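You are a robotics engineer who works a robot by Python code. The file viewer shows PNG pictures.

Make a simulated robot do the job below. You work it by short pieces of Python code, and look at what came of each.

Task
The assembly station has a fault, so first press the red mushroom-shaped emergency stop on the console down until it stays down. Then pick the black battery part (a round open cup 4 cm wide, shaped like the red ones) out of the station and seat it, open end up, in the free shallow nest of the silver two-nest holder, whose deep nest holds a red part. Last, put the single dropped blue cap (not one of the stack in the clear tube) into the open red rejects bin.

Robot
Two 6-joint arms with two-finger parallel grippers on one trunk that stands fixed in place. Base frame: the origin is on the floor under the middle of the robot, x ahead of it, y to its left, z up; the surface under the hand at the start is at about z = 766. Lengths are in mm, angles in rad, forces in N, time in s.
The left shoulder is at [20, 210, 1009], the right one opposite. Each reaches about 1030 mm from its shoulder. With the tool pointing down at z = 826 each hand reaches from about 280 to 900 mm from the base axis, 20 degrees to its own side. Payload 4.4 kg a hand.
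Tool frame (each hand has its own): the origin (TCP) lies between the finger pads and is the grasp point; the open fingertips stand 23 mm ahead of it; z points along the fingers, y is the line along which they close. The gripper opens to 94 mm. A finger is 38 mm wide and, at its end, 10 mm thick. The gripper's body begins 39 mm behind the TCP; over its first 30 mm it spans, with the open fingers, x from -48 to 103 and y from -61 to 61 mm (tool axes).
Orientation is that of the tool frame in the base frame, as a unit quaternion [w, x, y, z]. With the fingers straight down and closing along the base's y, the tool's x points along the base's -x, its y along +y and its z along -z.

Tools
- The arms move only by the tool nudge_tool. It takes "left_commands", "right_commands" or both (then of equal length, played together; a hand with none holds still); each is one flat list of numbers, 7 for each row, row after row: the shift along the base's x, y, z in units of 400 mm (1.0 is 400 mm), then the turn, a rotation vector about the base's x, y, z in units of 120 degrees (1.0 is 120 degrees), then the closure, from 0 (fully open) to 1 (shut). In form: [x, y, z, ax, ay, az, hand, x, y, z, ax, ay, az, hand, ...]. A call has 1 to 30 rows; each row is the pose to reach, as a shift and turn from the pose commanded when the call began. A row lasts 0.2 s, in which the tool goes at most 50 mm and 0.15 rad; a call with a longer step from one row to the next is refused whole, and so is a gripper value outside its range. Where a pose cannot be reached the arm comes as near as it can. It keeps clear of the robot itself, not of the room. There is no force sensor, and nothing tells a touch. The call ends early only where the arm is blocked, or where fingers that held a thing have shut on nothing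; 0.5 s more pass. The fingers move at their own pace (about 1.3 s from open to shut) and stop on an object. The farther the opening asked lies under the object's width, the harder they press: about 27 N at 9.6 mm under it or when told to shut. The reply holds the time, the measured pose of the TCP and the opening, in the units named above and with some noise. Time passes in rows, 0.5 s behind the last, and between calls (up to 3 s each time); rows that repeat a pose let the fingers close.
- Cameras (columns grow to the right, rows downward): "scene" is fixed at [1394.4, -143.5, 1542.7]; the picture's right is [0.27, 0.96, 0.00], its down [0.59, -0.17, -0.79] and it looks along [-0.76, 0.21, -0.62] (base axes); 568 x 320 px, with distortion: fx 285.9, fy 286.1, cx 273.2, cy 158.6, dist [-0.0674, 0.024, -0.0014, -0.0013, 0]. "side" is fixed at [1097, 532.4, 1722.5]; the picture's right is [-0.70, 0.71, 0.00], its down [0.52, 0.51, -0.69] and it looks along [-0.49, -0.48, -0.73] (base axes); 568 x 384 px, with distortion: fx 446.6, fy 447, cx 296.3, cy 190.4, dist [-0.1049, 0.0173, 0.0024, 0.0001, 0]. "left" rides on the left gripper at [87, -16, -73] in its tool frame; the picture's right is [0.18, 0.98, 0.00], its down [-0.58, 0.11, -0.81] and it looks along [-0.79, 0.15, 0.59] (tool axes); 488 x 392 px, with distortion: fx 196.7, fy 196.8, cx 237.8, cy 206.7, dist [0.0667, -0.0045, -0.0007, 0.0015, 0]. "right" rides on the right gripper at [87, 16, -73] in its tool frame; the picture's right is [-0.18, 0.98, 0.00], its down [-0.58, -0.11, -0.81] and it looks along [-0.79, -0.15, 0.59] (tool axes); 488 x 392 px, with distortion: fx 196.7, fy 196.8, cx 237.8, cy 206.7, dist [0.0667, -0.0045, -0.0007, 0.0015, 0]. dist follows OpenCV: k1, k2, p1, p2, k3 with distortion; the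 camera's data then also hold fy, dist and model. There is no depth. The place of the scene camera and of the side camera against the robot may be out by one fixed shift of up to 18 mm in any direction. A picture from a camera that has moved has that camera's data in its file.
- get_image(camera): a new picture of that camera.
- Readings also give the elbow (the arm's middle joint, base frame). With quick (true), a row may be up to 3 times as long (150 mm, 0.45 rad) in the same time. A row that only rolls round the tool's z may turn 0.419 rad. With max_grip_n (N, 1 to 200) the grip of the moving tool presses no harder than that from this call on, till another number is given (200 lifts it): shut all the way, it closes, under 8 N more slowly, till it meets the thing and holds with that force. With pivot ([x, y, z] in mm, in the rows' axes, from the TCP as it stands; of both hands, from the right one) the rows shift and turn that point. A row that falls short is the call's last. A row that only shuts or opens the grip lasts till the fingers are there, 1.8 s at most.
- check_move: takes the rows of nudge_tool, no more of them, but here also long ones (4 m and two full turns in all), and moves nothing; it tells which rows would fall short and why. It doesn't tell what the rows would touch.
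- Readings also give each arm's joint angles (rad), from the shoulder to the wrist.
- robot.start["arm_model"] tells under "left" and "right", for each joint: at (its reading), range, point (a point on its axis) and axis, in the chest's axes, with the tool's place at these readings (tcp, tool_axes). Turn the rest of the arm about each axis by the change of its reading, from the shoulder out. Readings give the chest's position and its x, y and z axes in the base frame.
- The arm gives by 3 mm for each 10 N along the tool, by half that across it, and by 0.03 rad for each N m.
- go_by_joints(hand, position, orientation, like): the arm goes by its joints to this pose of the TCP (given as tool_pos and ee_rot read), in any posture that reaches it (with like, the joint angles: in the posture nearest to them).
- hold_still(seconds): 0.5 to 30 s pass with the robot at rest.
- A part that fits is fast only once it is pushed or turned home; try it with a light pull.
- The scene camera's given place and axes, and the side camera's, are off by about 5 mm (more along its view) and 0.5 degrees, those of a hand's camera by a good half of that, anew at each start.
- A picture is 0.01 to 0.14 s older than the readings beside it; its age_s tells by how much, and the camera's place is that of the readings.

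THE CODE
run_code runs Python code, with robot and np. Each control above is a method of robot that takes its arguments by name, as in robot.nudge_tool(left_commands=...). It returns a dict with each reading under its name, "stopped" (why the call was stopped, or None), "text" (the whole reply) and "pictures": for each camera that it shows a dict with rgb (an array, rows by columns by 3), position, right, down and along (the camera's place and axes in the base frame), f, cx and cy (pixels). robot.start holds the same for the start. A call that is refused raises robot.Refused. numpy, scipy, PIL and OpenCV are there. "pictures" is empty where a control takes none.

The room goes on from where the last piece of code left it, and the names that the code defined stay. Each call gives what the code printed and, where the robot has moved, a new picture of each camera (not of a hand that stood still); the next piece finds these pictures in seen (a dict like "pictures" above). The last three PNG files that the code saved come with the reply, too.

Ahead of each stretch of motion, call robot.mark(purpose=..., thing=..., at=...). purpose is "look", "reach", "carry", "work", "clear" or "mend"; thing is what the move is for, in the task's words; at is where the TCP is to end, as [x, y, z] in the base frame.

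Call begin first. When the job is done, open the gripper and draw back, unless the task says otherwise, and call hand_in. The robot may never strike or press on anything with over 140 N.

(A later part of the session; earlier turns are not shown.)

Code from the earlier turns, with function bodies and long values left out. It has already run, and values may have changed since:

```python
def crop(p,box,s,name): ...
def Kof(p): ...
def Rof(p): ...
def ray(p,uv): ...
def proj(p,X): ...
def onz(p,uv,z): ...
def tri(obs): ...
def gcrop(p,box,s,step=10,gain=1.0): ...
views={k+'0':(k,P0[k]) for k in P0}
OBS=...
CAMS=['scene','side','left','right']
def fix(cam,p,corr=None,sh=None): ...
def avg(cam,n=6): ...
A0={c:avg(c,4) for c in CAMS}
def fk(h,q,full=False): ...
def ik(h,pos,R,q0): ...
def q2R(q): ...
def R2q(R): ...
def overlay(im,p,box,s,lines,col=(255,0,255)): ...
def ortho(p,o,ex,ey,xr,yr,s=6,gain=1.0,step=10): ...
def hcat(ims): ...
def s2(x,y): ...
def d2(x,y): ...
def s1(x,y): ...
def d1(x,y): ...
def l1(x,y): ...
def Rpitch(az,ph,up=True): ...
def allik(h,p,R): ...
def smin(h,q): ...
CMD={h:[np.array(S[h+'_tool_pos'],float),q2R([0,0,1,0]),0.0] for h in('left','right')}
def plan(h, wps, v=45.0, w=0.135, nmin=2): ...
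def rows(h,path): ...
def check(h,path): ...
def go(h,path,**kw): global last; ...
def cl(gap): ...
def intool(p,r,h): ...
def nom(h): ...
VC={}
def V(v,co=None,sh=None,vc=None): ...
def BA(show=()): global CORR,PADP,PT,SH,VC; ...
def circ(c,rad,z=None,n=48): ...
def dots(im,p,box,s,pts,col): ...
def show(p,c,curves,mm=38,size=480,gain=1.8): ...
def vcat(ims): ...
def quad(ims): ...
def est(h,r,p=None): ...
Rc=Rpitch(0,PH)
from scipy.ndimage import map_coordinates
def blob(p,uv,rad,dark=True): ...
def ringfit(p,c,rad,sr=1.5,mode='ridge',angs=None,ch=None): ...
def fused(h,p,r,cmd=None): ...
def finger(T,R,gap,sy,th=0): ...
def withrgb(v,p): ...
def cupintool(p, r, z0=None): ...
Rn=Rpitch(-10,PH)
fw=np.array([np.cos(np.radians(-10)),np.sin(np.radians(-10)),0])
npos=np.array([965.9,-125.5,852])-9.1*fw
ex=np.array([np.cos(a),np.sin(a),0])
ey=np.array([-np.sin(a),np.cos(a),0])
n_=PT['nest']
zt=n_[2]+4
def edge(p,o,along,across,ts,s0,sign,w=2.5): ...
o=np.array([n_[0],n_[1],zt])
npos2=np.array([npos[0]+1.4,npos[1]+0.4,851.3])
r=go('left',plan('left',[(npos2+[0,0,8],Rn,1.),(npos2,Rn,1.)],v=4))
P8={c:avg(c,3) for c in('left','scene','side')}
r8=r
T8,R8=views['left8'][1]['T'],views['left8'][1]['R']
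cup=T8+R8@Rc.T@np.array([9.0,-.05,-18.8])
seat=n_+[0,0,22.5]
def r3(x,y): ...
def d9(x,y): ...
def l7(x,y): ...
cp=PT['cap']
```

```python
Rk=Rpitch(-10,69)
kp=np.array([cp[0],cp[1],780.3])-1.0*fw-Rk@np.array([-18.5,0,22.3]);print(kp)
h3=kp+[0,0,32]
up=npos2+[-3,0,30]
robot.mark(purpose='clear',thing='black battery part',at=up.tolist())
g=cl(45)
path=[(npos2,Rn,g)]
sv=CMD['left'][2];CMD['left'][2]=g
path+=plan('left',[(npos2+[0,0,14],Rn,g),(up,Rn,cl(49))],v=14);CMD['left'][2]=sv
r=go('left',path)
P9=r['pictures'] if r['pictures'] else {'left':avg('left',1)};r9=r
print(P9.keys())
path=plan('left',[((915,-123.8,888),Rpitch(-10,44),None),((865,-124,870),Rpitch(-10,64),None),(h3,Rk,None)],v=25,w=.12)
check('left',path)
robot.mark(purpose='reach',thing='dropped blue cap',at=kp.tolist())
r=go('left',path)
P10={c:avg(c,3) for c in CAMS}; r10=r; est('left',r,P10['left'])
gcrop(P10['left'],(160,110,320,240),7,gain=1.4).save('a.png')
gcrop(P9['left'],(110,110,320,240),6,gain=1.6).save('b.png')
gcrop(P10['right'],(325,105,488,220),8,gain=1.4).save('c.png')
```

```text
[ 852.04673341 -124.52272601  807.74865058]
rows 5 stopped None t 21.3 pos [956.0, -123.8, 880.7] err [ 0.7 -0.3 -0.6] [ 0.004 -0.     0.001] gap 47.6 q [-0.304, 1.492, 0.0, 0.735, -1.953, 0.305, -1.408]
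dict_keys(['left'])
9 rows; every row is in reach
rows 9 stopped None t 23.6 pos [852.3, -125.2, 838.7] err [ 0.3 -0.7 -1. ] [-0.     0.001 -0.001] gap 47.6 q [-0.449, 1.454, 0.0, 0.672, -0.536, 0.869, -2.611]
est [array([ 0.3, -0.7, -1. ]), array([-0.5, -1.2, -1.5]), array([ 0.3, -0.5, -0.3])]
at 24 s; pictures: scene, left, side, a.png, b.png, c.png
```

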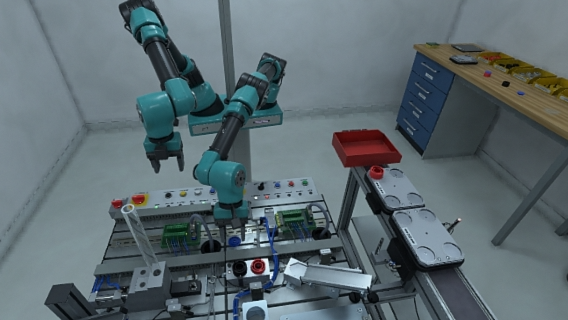

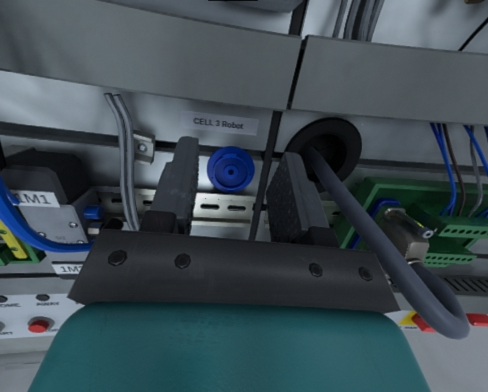

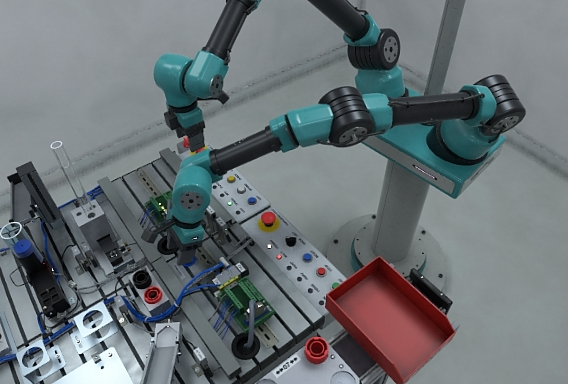

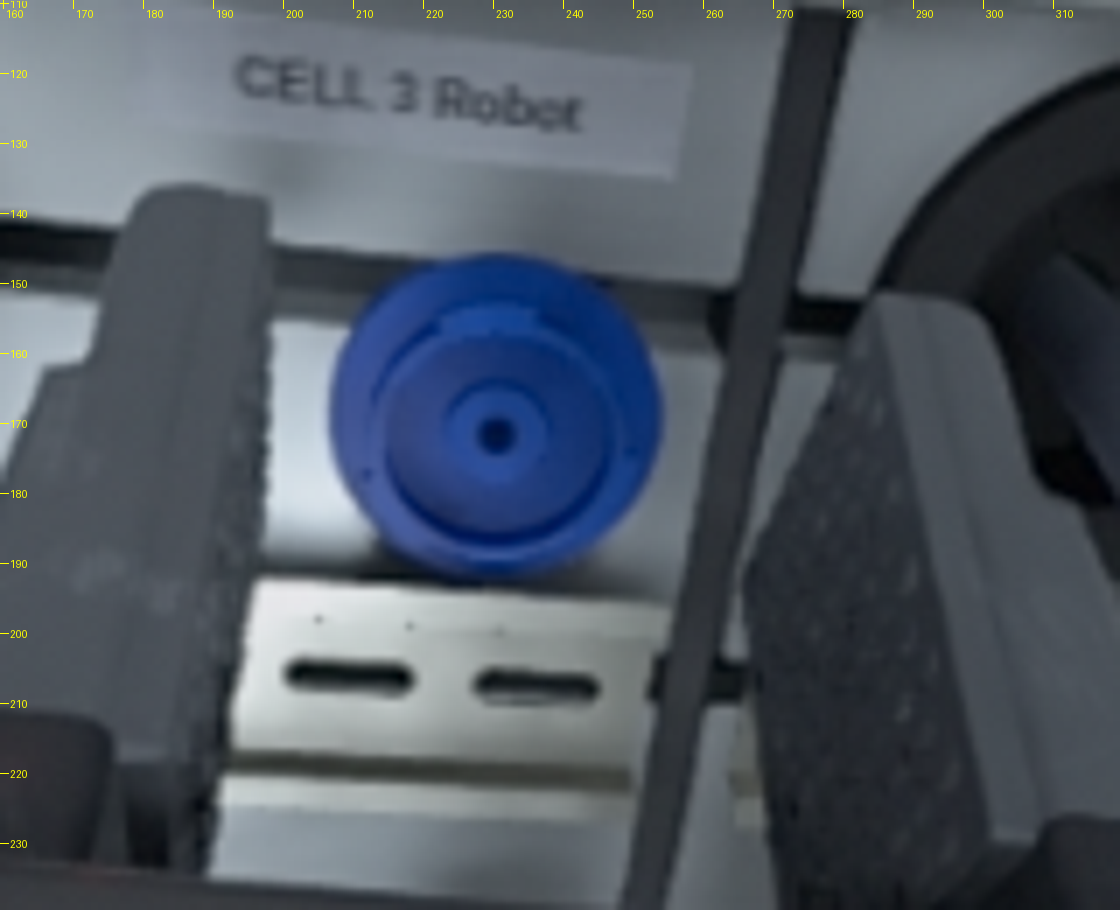

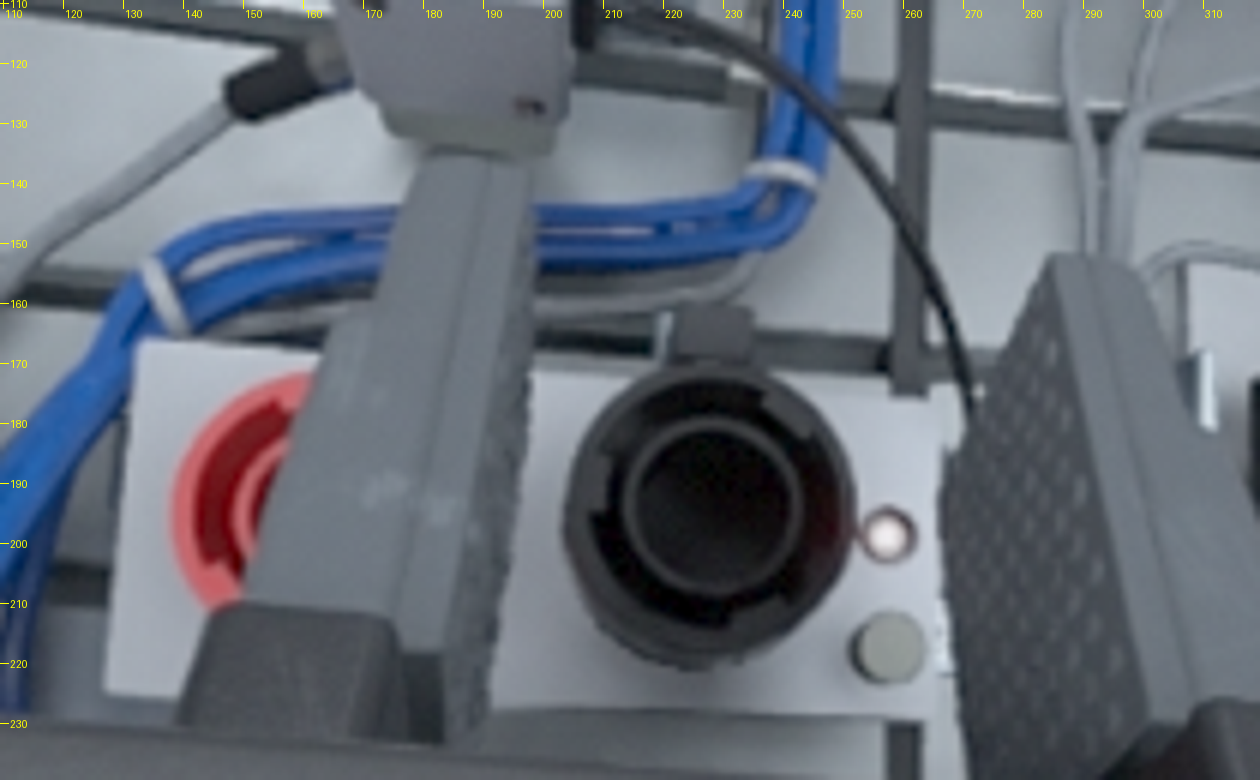

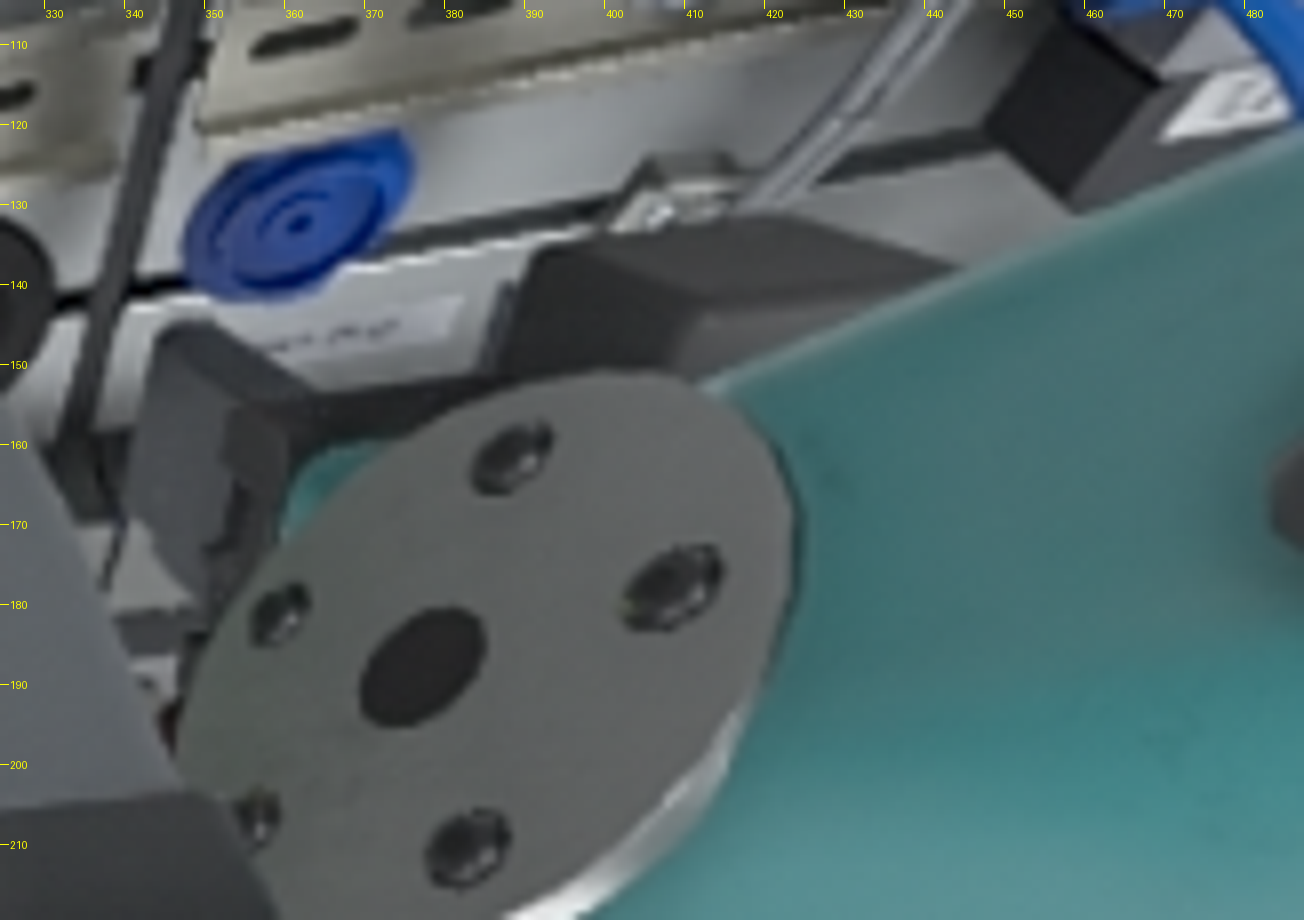

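```python
views['left10']=('left',fused('left',P10['left'],r10,h3))
p=P10['left']
OBS['left10']=dict(cap=blob(p,(230.5,171.7),5),lb1=(255.9,135.3),lb2=(258.4,119))
OBS['right3'].update(lb1=r3(160,341),lb2=r3(146,386));OBS['side0'].update(lb1=d9(490,196),lb2=d9(459,213));OBS['left0'].update(lb1=l7(194,823),lb2=l7(196,852))
BA(('cap','lb1','lb2','nest','black'))
q=V('left10');cp=PT['cap'];T10,R10=views['left10'][1]['T'],views['left10'][1]['R'];print(T10,VC['left10'].round(4))
for z in(778,780,782,784):
    print(z,ringfit(q,onz(q,(230.5,169),z),20,sr=2.5,mode='down',ch=(-1,-.3,1)))
hcat([ortho(V(v),(0,0,780),(0,-1,0),(-1,0,0),(85,165),(-895,-805),8,1.3) for v in('left10','right3')]).save('a.png')
# cable centre line from three views
cl10=[(314,156),(340,195),(378,247),(420,300),(445,324),(460,326)]
scn=np.array([(211.3,250),(210.5,240),(207,229),(203,221),(199,216),(195,214.6),(191.8,217),(191,221)])
from scipy.interpolate import interp1d
sc_=interp1d(range(len(scn)),scn,axis=0)(np.linspace(0,len(scn)-1,120))
for uv in cl10:
    o_,d_=ray(q,uv);X=o_+np.arange(80,260)[:,None]*d_;u=proj(V('scene0'),X);D=np.linalg.norm(u[:,None]-sc_[None],axis=2).min(1)+np.abs(proj(V('side0'),X)[:,0]-168.7)
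    print(uv,X[D.argmin()].round(),D.min().round(1),'tool at grasp',(Rk.T@(X[D.argmin()]-kp)).round())
hcat([gcrop(P10['scene'],(185,190,275,285),7,gain=1.4),gcrop(P10['side'],(125,190,225,310),6,gain=1.4)]).save('b.png')
```

```text
cost 29.6 shift [ 4.6 -5.7 -3.9] pad [18.4  1.  21.9]
scene [-1.   0.5  0.4] [-0.06  0.38  0.79]
side [-0.3  0.5 -1.2] [-0.02  0.23  0.13]
left [ 0.1 -0.8  1.5] [ 0.15 -0.15 -0.06]
right [1.  0.8 4.6] [ 0.09  0.03 -0.05]
black [1004.    29.4  831.8] [0.8 0.5 1.3] [0.2, 0.3, 0.6, 0.1, 0.2, 0.0]
cap [ 843.9 -123.3  784.7] [0.7 0.5 1.2] [0.3, 0.2, 0.2, 0.2, 0.1, 0.2]
lb1 [ 870.9 -143.8  779.7] [0.7 0.6 1.3] [0.3, 0.1, 0.2, 0.0]
lb2 [ 882.3 -145.   780.7] [0.7 0.6 1.3] [0.4, 0.5, 0.2, 0.2]
nest [ 966.2 -125.1  811.1] [0.7 0.6 1.2] [0.3, 0.3, 0.2, 0.2, 0.3, 0.1]
[ 852.26592501 -124.92450511  839.28165445] [-8.700e-03  8.540e-02  1.034e-01  1.000e-04  1.000e-04 -3.000e-04]
778 (array([ 842.2549535 , -123.53681763,  778.        ]), np.float64(20.604133810778364))
780 (array([ 843.08321673, -123.47621179,  780.        ]), np.float64(20.344088020446712))
782 (array([ 843.92669073, -123.41677448,  782.        ]), np.float64(20.08988622675096))
784 (array([ 844.77179542, -123.33668415,  784.        ]), np.float64(19.830156443855287))
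(314, 156) [ 851. -196.  774.] 1.0 tool at grasp [-2. 71. 36.]
(340, 195) [ 842. -195.  826.] 0.5 tool at grasp [  9.  71. -16.]
(378, 247) [ 831. -200.  863.] 0.7 tool at grasp [ 12.  78. -54.]
(420, 300) [ 818. -209.  885.] 0.3 tool at grasp [ 10.  89. -79.]
(445, 324) [ 809. -218.  891.] 0.4 tool at grasp [  6. 100. -87.]
(460, 326) [ 805. -228.  890.] 0.9 tool at grasp [  3. 110. -87.]
at 24 s; pictures: a.png, b.png
```

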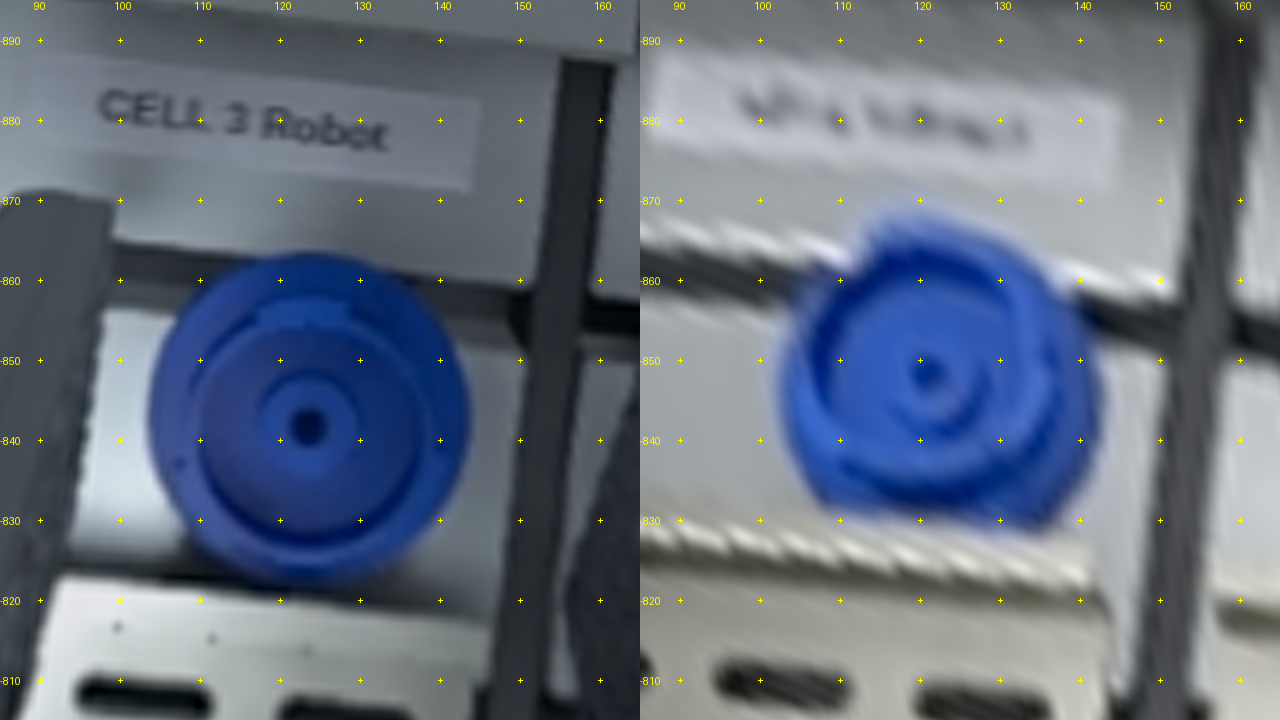

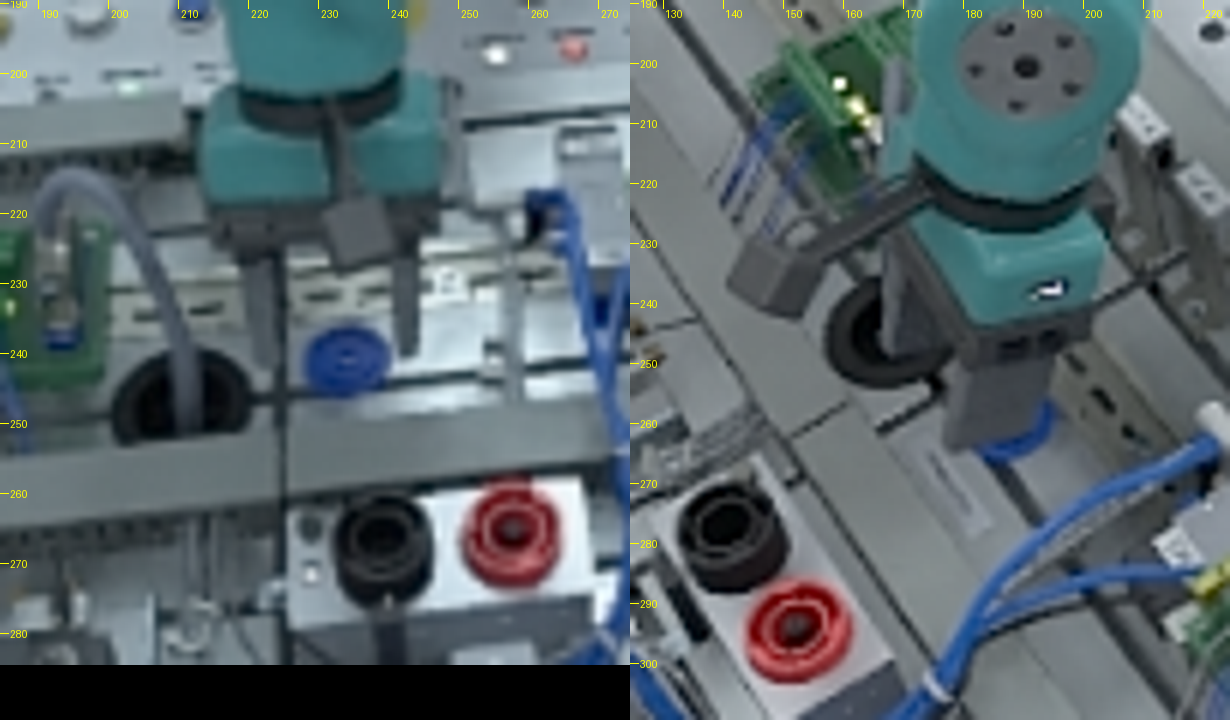

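```python
kp=np.array([852.2,-124.2,807.7])
robot.mark(purpose='reach',thing='dropped blue cap',at=kp.tolist())
r=go('left',plan('left',[(kp,Rk,None)],v=7))
P11={c:avg(c,3) for c in('left','right')}; r11=r; est('left',r,P11['left'])
views['left11']=('left',fused('left',P11['left'],r11,kp))
def capintool(p,z=-25.2):
    n=fix('left',nom('left'));q=dict(n);q['rgb']=p['rgb'];Q=Rpitch(0,69);q['position']=Q@n['position']
    for k in('right','down','along'):q[k]=Q@n[k]
    c,rad=ringfit(q,(-8.3,0,z),20,sr=2.5,mode='down',ch=(-1,-.3,1));print('cap rel TCP',c.round(2),round(rad,2),'corner',(Q@[-18.4,0,22]).round(1))
capintool(P11['left'])
gcrop(P11['left'],(160,110,320,240),7,gain=1.4).save('a.png')
gcrop(P11['right'],(320,100,400,160),14,gain=1.4).save('b.png')
```

```text
rows 7 stopped None t 25.3 pos [851.4, -124.2, 808.6] err [-0.8  0.   0.9] [0.002 0.001 0.002] gap 47.6 q [-0.435, 1.489, 0.0, 0.67, -0.552, 0.833, -2.599]
est [array([-0.8,  0. ,  0.9]), array([0.3, 0.3, 1. ]), array([-0.9,  0.4,  0.1])]
cap rel TCP [ -8.03  -0.84 -25.2 ] 19.97 corner [ -9.3   0.  -27.1]
at 25 s; pictures: scene, left, side, a.png, b.png
```

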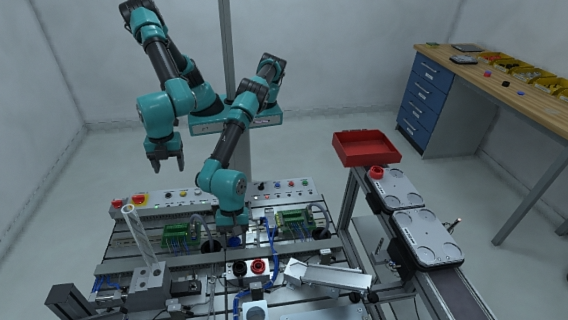

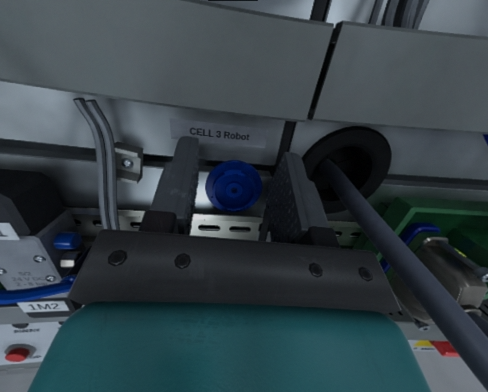

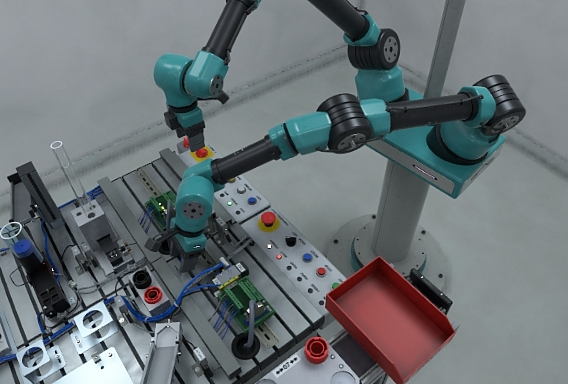

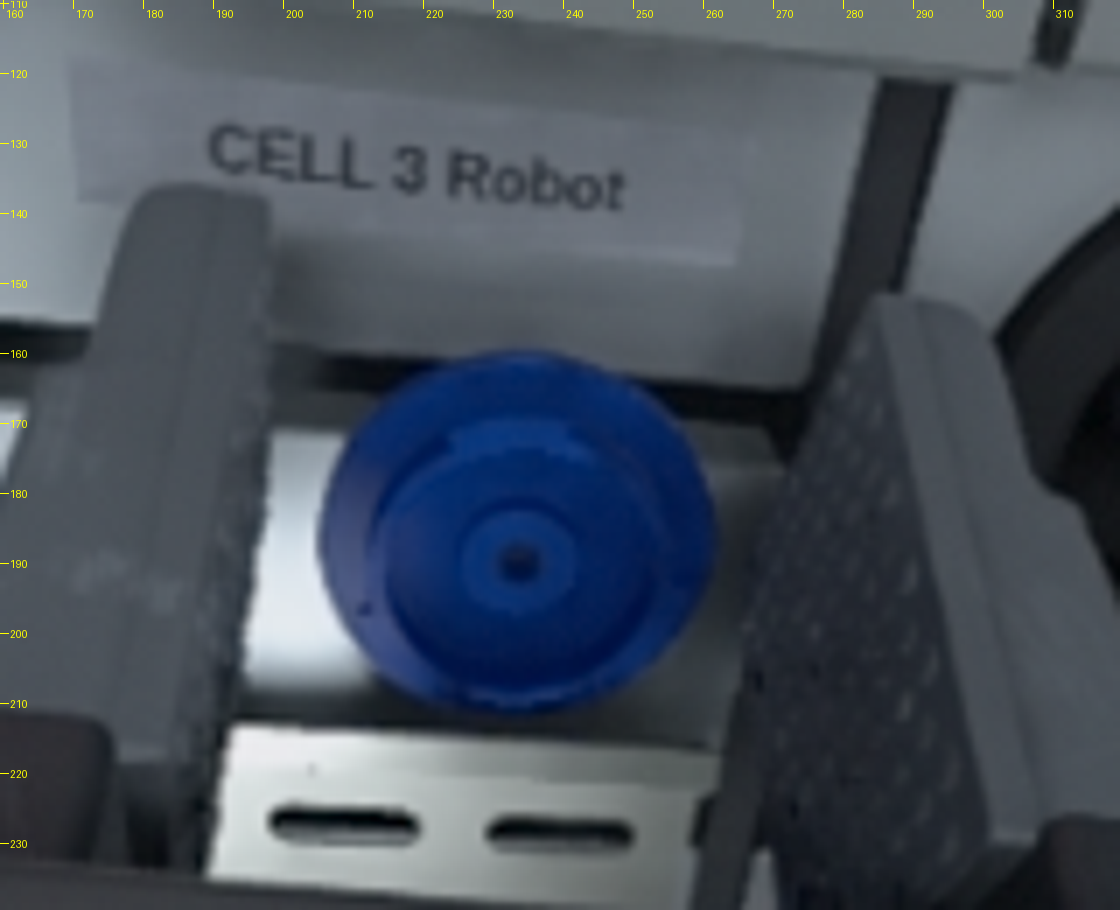

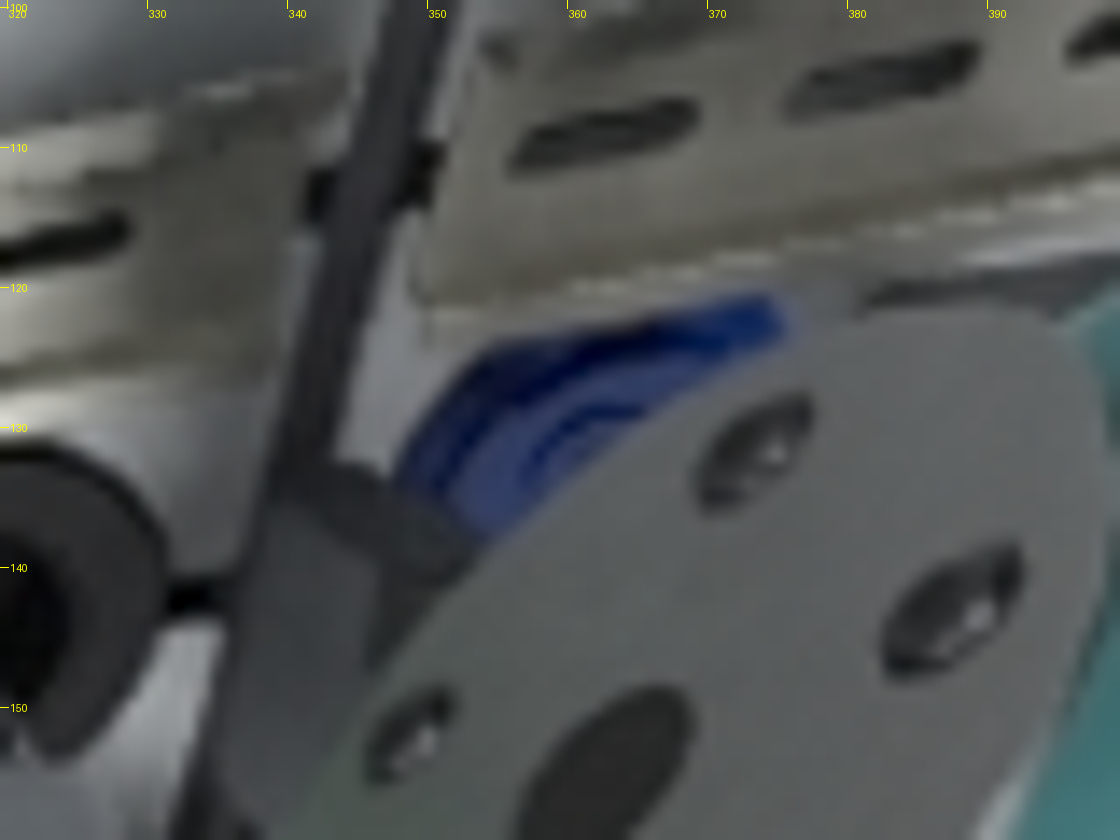

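```python
r=go('left',[(kp,Rk,1.0)],max_grip_n=15)
P12={'left':avg('left',2)};est('left',r,P12['left'])
capintool(P12['left'])
gcrop(P12['left'],(160,110,320,240),7,gain=1.4).save('a.png')
sc,sd,lf=V('scene0'),V('side0'),V('left0')
B=[tri([(sc,s1(614,92)),(sd,d1(1117,307)),(lf,l1(836,390))])[0],tri([(sc,s1(664,184)),(sd,d1(908,459)),(lf,l1(719,630))])[0]]
print(B,onz(sc,s1(888,184),B[0][2]),onz(lf,l1(1190,484),B[0][2]),onz(sd,(455,331),B[0][2]))
hcat([ortho(p,(0,0,B[0][2]),(0,1,0),(1,0,0),(230,500),(580,890),1.7,1.2,40) for p in(sc,sd,lf)]).save('b.png')
```

```text
rows 1 stopped None t 26.3 pos [851.3, -124.3, 808.6] err [-0.9 -0.1  0.9] [-0.     0.001  0.001] gap 39.0 q [-0.435, 1.489, 0.0, 0.672, -0.552, 0.833, -2.597]
est [array([-0.9, -0.1,  0.9]), array([-0.2,  0.3,  0.2]), array([-1.2,  0.3,  0.2])]
cap rel TCP [ -7.6   -0.03 -25.2 ] 19.93 corner [ -9.3   0.  -27.1]
[array([628. , 281.3, 986.7]), array([763.2, 265.2, 986.9])] [809.20177206 441.36281181 986.7       ] [642.73014984 463.63280728 986.7       ] [658.43051929 478.63582052 986.7       ]
at 26 s; pictures: scene, left, side, a.png, b.png
```

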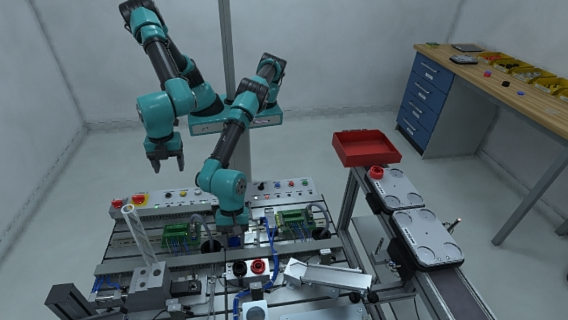

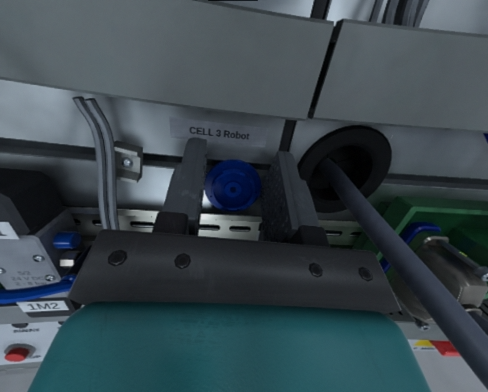

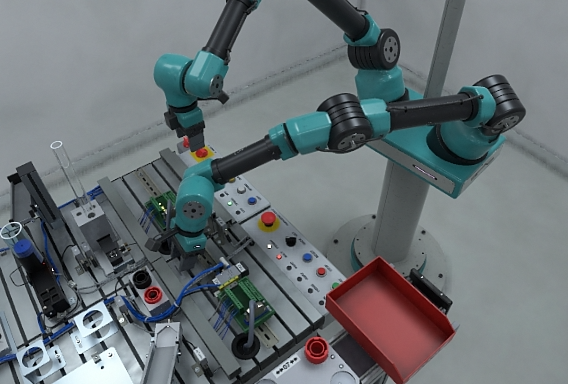

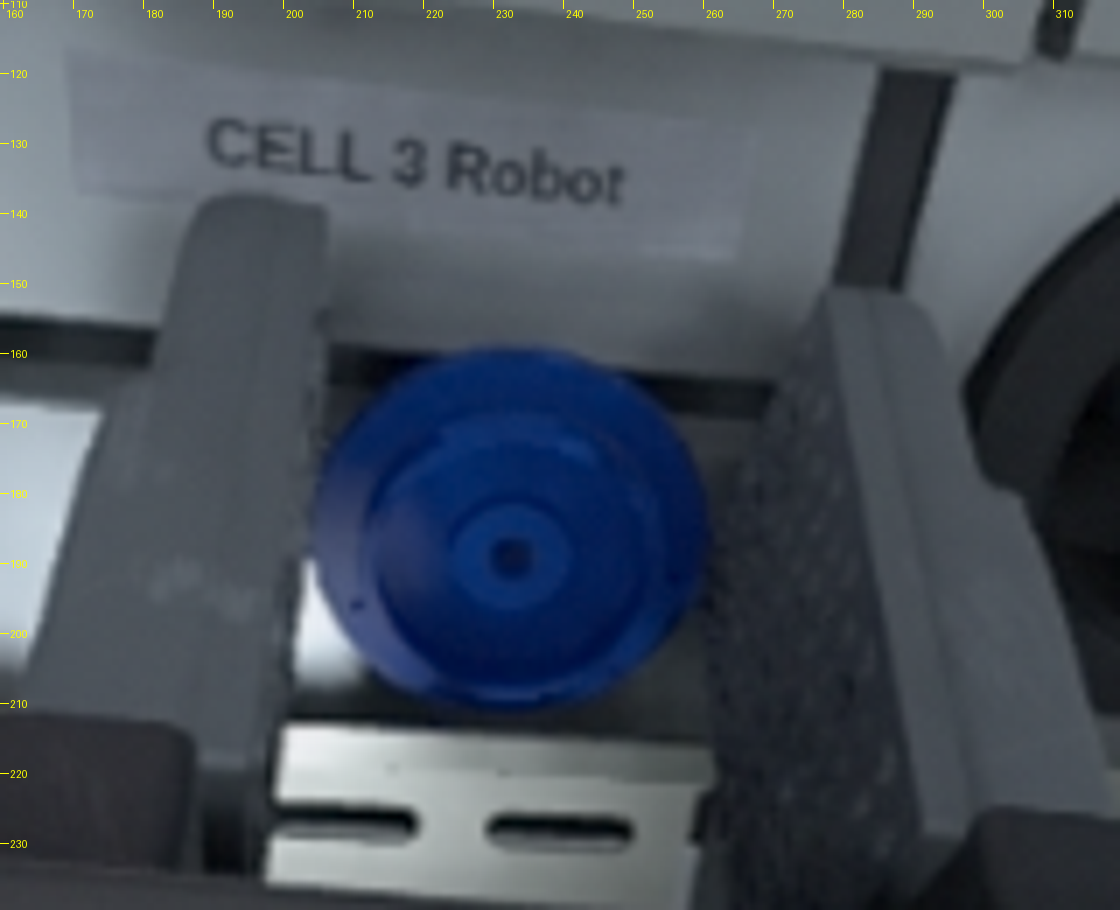

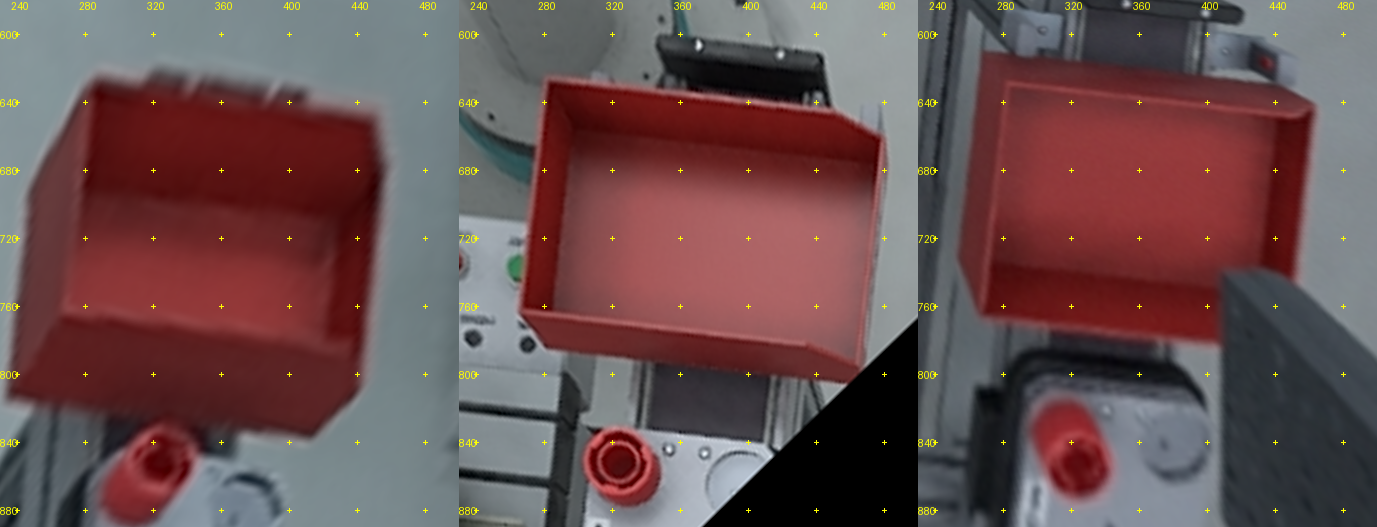

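```python
binp=np.array([712,368,976.])
robot.mark(purpose='carry',thing='dropped blue cap',at=binp.tolist())
r=go('left',plan('left',[(kp+[4,0,4],Rk,1.),(kp+[6,1,14],Rk,1.),(kp+[5,3,35],Rk,1.)],v=10))
P13={'left':avg('left',1)}
capintool(P13['left'])
gcrop(P13['left'],(160,110,320,240),7,gain=1.4).save('a.png')
Rb=Rpitch(-7,72)
path=plan('left',[((850,-108,920),Rk,1.),((810,0,1020),Rk,1.),((750,200,1070),Rpitch(-8,71),1.),((717,345,1055),Rb,1.),(binp+[0,0,30],Rb,1.),(binp,Rb,1.)],v=38)
check('left',path)
q=np.array(r['left_joint angles'])
for p_,R_,_ in path:
    q,e=ik('left',p_,R_,q);pts=fk('left',q,True)[2];print(p_.round(),q.round(2),round(e,1),pts[3].round(),pts[5].round())
```

```text
rows 6 stopped None t 27.9 pos [857.7, -123.2, 842.5] err [ 0.5 -2.  -0.2] [-0.     0.001  0.001] gap 39.0 q [-0.445, 1.473, 0.0, 0.607, -0.518, 0.904, -2.641]
cap rel TCP [ -7.61   0.03 -25.2 ] 20.03 corner [ -9.3   0.  -27.1]
20 rows; left hand would fall short: row 18 (row 18: joint 6 at its end (1 is at the shoulder); short by 38.0 mm and 0.017 rad; another posture of the arm reaches the last pose)
[ 857. -121.  858.] [-0.45  1.45  0.    0.63 -0.52  0.91 -2.64] 0.0 [ 443.   25. 1095.] [ 794. -110. 1023.]
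[ 854. -116.  888.] [-0.46  1.39  0.    0.67 -0.51  0.93 -2.64] 0.0 [ 439.   30. 1119.] [ 792. -105. 1053.]
[ 849. -107.  924.] [-0.46  1.32  0.    0.73 -0.51  0.94 -2.64] 0.0 [ 434.   41. 1151.] [ 787.  -96. 1089.]
[841. -88. 955.] [-0.46  1.23  0.    0.84 -0.51  0.92 -2.64] 0.0 [ 427.   60. 1187.] [ 779.  -77. 1120.]
[832. -62. 981.] [-0.45  1.14  0.    0.95 -0.52  0.9  -2.64] 0.0 [ 419.   84. 1222.] [ 769.  -51. 1146.]
[ 821.  -33. 1002.] [-0.43  1.06  0.    1.05 -0.53  0.87 -2.64] 0.0 [ 408.  109. 1252.] [ 759.  -21. 1168.]
[ 8.10e+02 -1.00e+00  1.02e+03] [-0.41  0.98  0.    1.15 -0.53  0.85 -2.65] 0.0 [ 397.  134. 1277.] [ 748.   10. 1185.]
[ 799.   32. 1033.] [-0.38  0.91  0.    1.22 -0.53  0.84 -2.67] 0.0 [ 386.  159. 1298.] [ 738.   43. 1199.]
[ 788.   67. 1046.] [-0.35  0.85  0.    1.29 -0.53  0.83 -2.69] 0.0 [ 374.  183. 1315.] [ 728.   77. 1212.]
[ 778.  101. 1056.] [-0.32  0.79  0.    1.34 -0.52  0.82 -2.72] 0.0 [ 363.  206. 1329.] [ 718.  111. 1222.]
[ 767.  137. 1064.] [-0.28  0.74  0.    1.39 -0.51  0.82 -2.75] 0.0 [ 351.  228. 1341.] [ 709.  146. 1231.]
[ 757.  173. 1069.] [-0.24  0.69  0.    1.43 -0.5   0.82 -2.79] 0.0 [ 340.  250. 1349.] [ 699.  181. 1236.]
[ 748.  209. 1070.] [-0.2   0.65  0.    1.46 -0.49  0.81 -2.84] 0.0 [ 330.  270. 1355.] [ 691.  217. 1237.]
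[ 739.  246. 1069.] [-0.15  0.62  0.    1.49 -0.48  0.8  -2.89] 0.0 [ 322.  289. 1359.] [ 683.  254. 1236.]
[ 731.  283. 1066.] [-0.1   0.59  0.    1.51 -0.46  0.79 -2.94] 0.0 [ 314.  307. 1361.] [ 675.  290. 1234.]
[ 723.  319. 1061.] [-0.05  0.57  0.    1.52 -0.44  0.78 -3.  ] 0.1 [ 308.  324. 1361.] [ 668.  326. 1229.]
[ 715.  353. 1048.] [ 0.    0.56  0.    1.55 -0.47  0.75 -3.  ] 5.5 [ 304.  339. 1359.] [ 659.  355. 1216.]
[ 712.  367. 1014.] [ 0.04  0.59  0.    1.59 -0.5   0.67 -3.  ] 5.6 [ 312.  348. 1349.] [ 656.  369. 1181.]
[712. 368. 989.] [ 0.06  0.61  0.    1.61 -0.51  0.63 -3.  ] 3.7 [ 321.  350. 1340.] [ 656.  371. 1156.]
[712. 368. 976.] [ 0.07  0.62  0.    1.62 -0.51  0.61 -3.  ] 2.6 [ 325.  352. 1335.] [ 657.  372. 1144.]
at 28 s; pictures: scene, left, side, a.png
```

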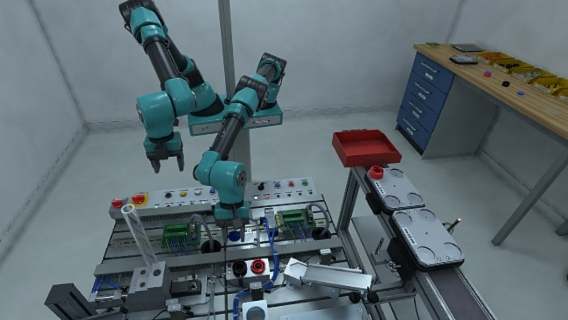

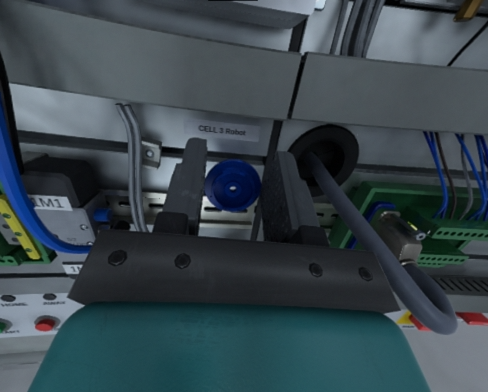

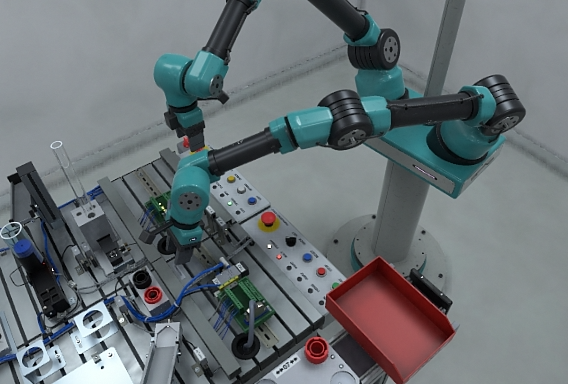

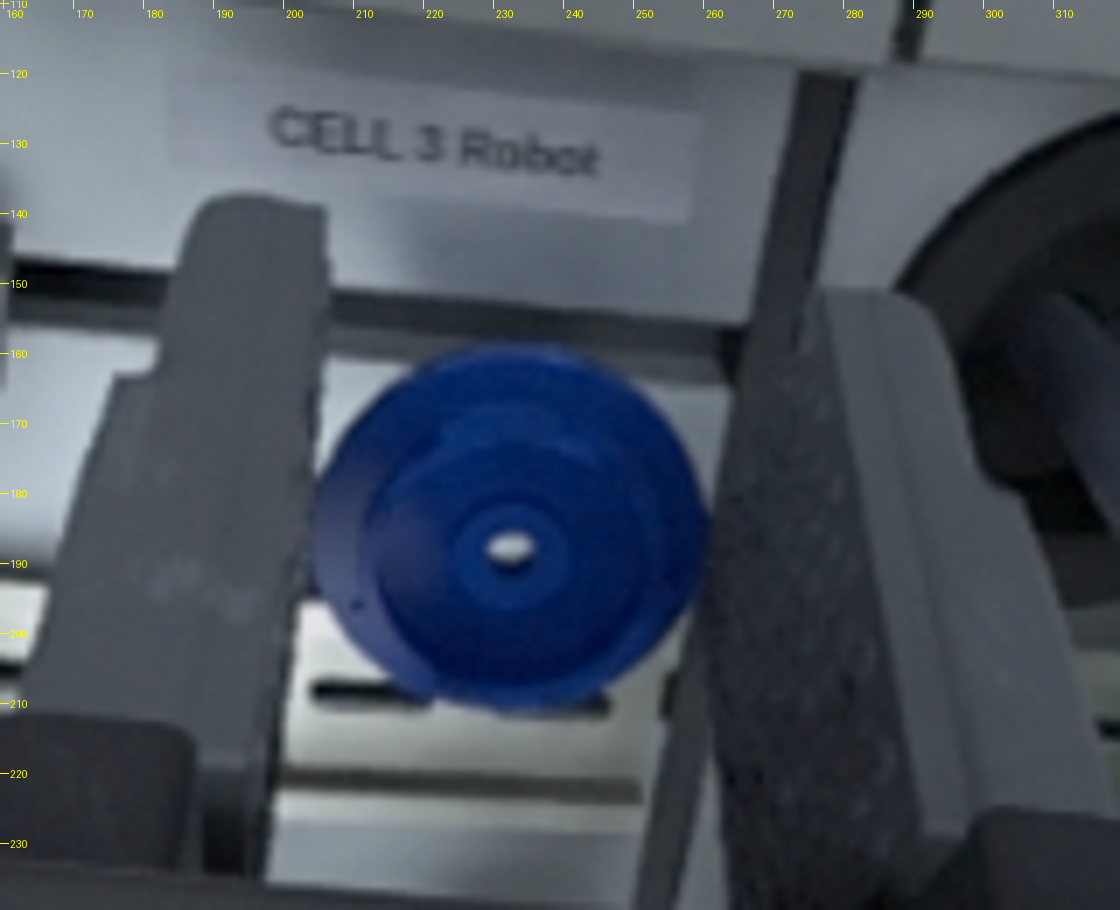

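```python
Rb=Rpitch(15,69);binp=np.array([718,368,976.])
path=plan('left',[((854,-113,892),Rk,1.),((835,-40,948),Rpitch(-7,69),1.),((800,90,1020),Rpitch(0,69),1.),((755,225,1060),Rpitch(8,69),1.),((722,345,1048),Rpitch(14,69),1.),(binp+[0,0,30],Rb,1.),(binp,Rb,1.)],v=34)
def housing(h,q):
    pts=fk(h,q,True)[2];q2=np.array(q);q2[4]+=np.pi;return (pts[5]+fk(h,q2,True)[2][5])/2
hr=housing('right',r['right_joint angles']);q=np.array(r['left_joint angles']);ds=[]
for p_,R_,_ in path:
    q,e=ik('left',p_,R_,q);ds.append(round(np.linalg.norm(housing('left',q)-hr)))
print(hr.round(),ds,q.round(2))
t=robot.check_move(left_commands=rows('left',path))['text'];print(t)
if 'every row is in reach' in t and min(ds)>125:
    robot.mark(purpose='carry',thing='dropped blue cap',at=binp.tolist())
    r=go('left',path)
    P14={c:avg(c,2) for c in('left','side','scene')};r14=r
    capintool(P14['left'])
    hcat([gcrop(P14['side'],(310,220,470,384),4),gcrop(P14['scene'],(320,90,420,185),6)]).save('a.png')
```

```text
[ 657. -213. 1179.] [201, 180, 162, 159, 164, 173, 187, 205, 226, 250, 274, 299, 326, 353, 381, 409, 438, 466, 491, 503, 506, 508] [ 0.06  0.62  0.    1.69 -0.8   0.57 -2.37]
every row is in reach
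rows 22 stopped None t 32.7 pos [717.8, 366.9, 977.5] err [-0.2 -1.1  1.5] [-0.002  0.001 -0.001] gap 39.0 q [0.059, 0.621, 0.0, 1.693, -0.801, 0.567, -2.37]
cap rel TCP [ -7.72  -0.06 -25.2 ] 20.01 corner [ -9.3   0.  -27.1]
at 33 s; pictures: scene, left, side, a.png
```

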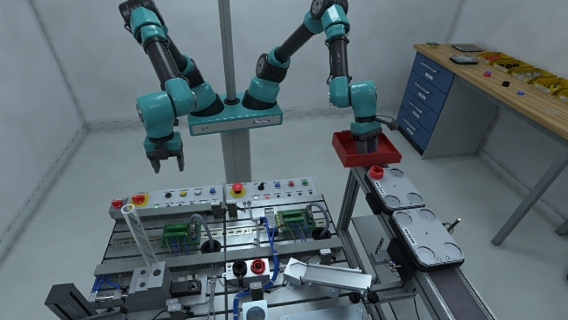

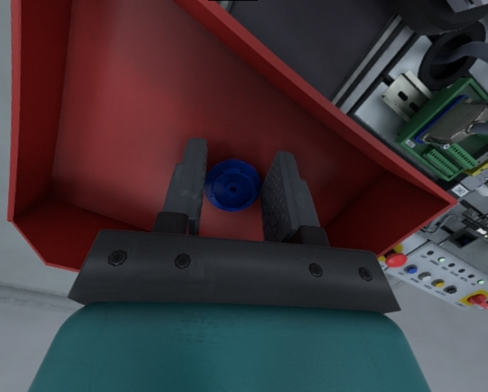

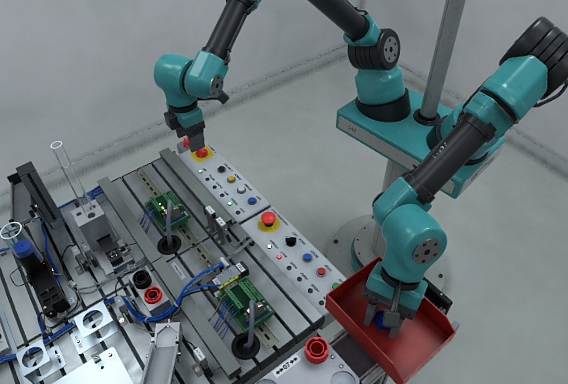

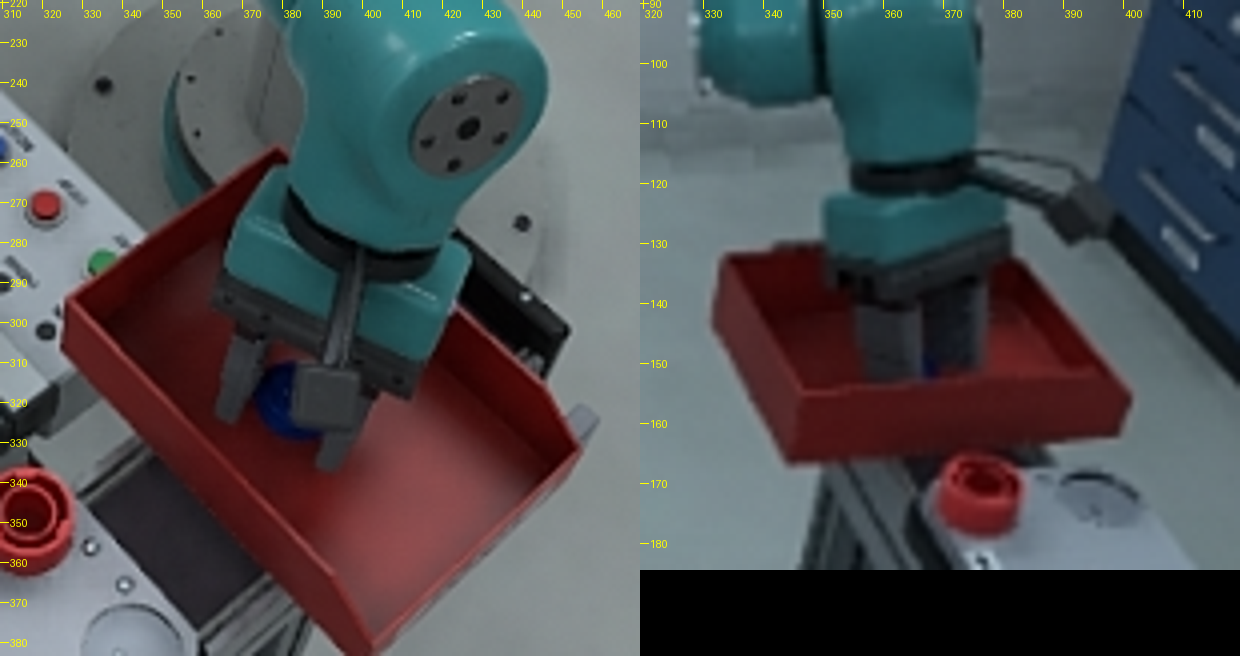

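```python
low=binp+[0,0,-3.5];out=np.array([640,350,1130.])
robot.mark(purpose='clear',thing='dropped blue cap',at=out.tolist())
path=[(low,Rb,1.),(low,Rb,cl(52))]
sv=list(CMD['left']);CMD['left']=[low,Rb,cl(52)]
path+=plan('left',[(binp+[-5,-1,55],Rb,cl(62)),(out,Rb,0.)],v=32);CMD['left']=sv
check('left',path)
r=go('left',path,max_grip_n=200)
F={c:avg(c,4) for c in CAMS}
vcat([hcat([gcrop(x,(110,190,470,384),3,step=50,gain=1.2)]) for x in(A0['side'],F['side'])]).save('a.png')
n_=PT['nest'];seat=n_+[0,0,22.5]
vcat([hcat([show(withrgb(v,F[c]),seat,[circ(seat,20),circ(n_,21.2,n_[2]+4)],mm=40,size=460) for v,c in(('scene0','scene'),('side0','side'),('right3','right'))]),hcat([gcrop(x,(250,200,300,275),7) for x in(A0['side'],F['side'])])]).save('b.png')
views['left9']=('left',fused('left',P9['left'],r9,up));VC['left9']=VC['left7']
print('released cup',ringfit(V('left9'),seat,11.6),'nest',n_)
```

```text
10 rows; every row is in reach
rows 10 stopped None t 35.5 pos [638.5, 349.3, 1129.6] err [-1.5 -0.7 -0.4] [ 0.004 -0.002  0.002] gap 93.9 q [-0.068, 0.337, 0.0, 1.768, -0.656, 0.789, -2.461]
released cup (array([ 966.27201988, -126.05746633,  833.62678995]), np.float64(11.48679455173057)) nest [ 966.23708785 -125.11671847  811.12678995]
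at 35 s; pictures: scene, left, side, a.png, b.png
```

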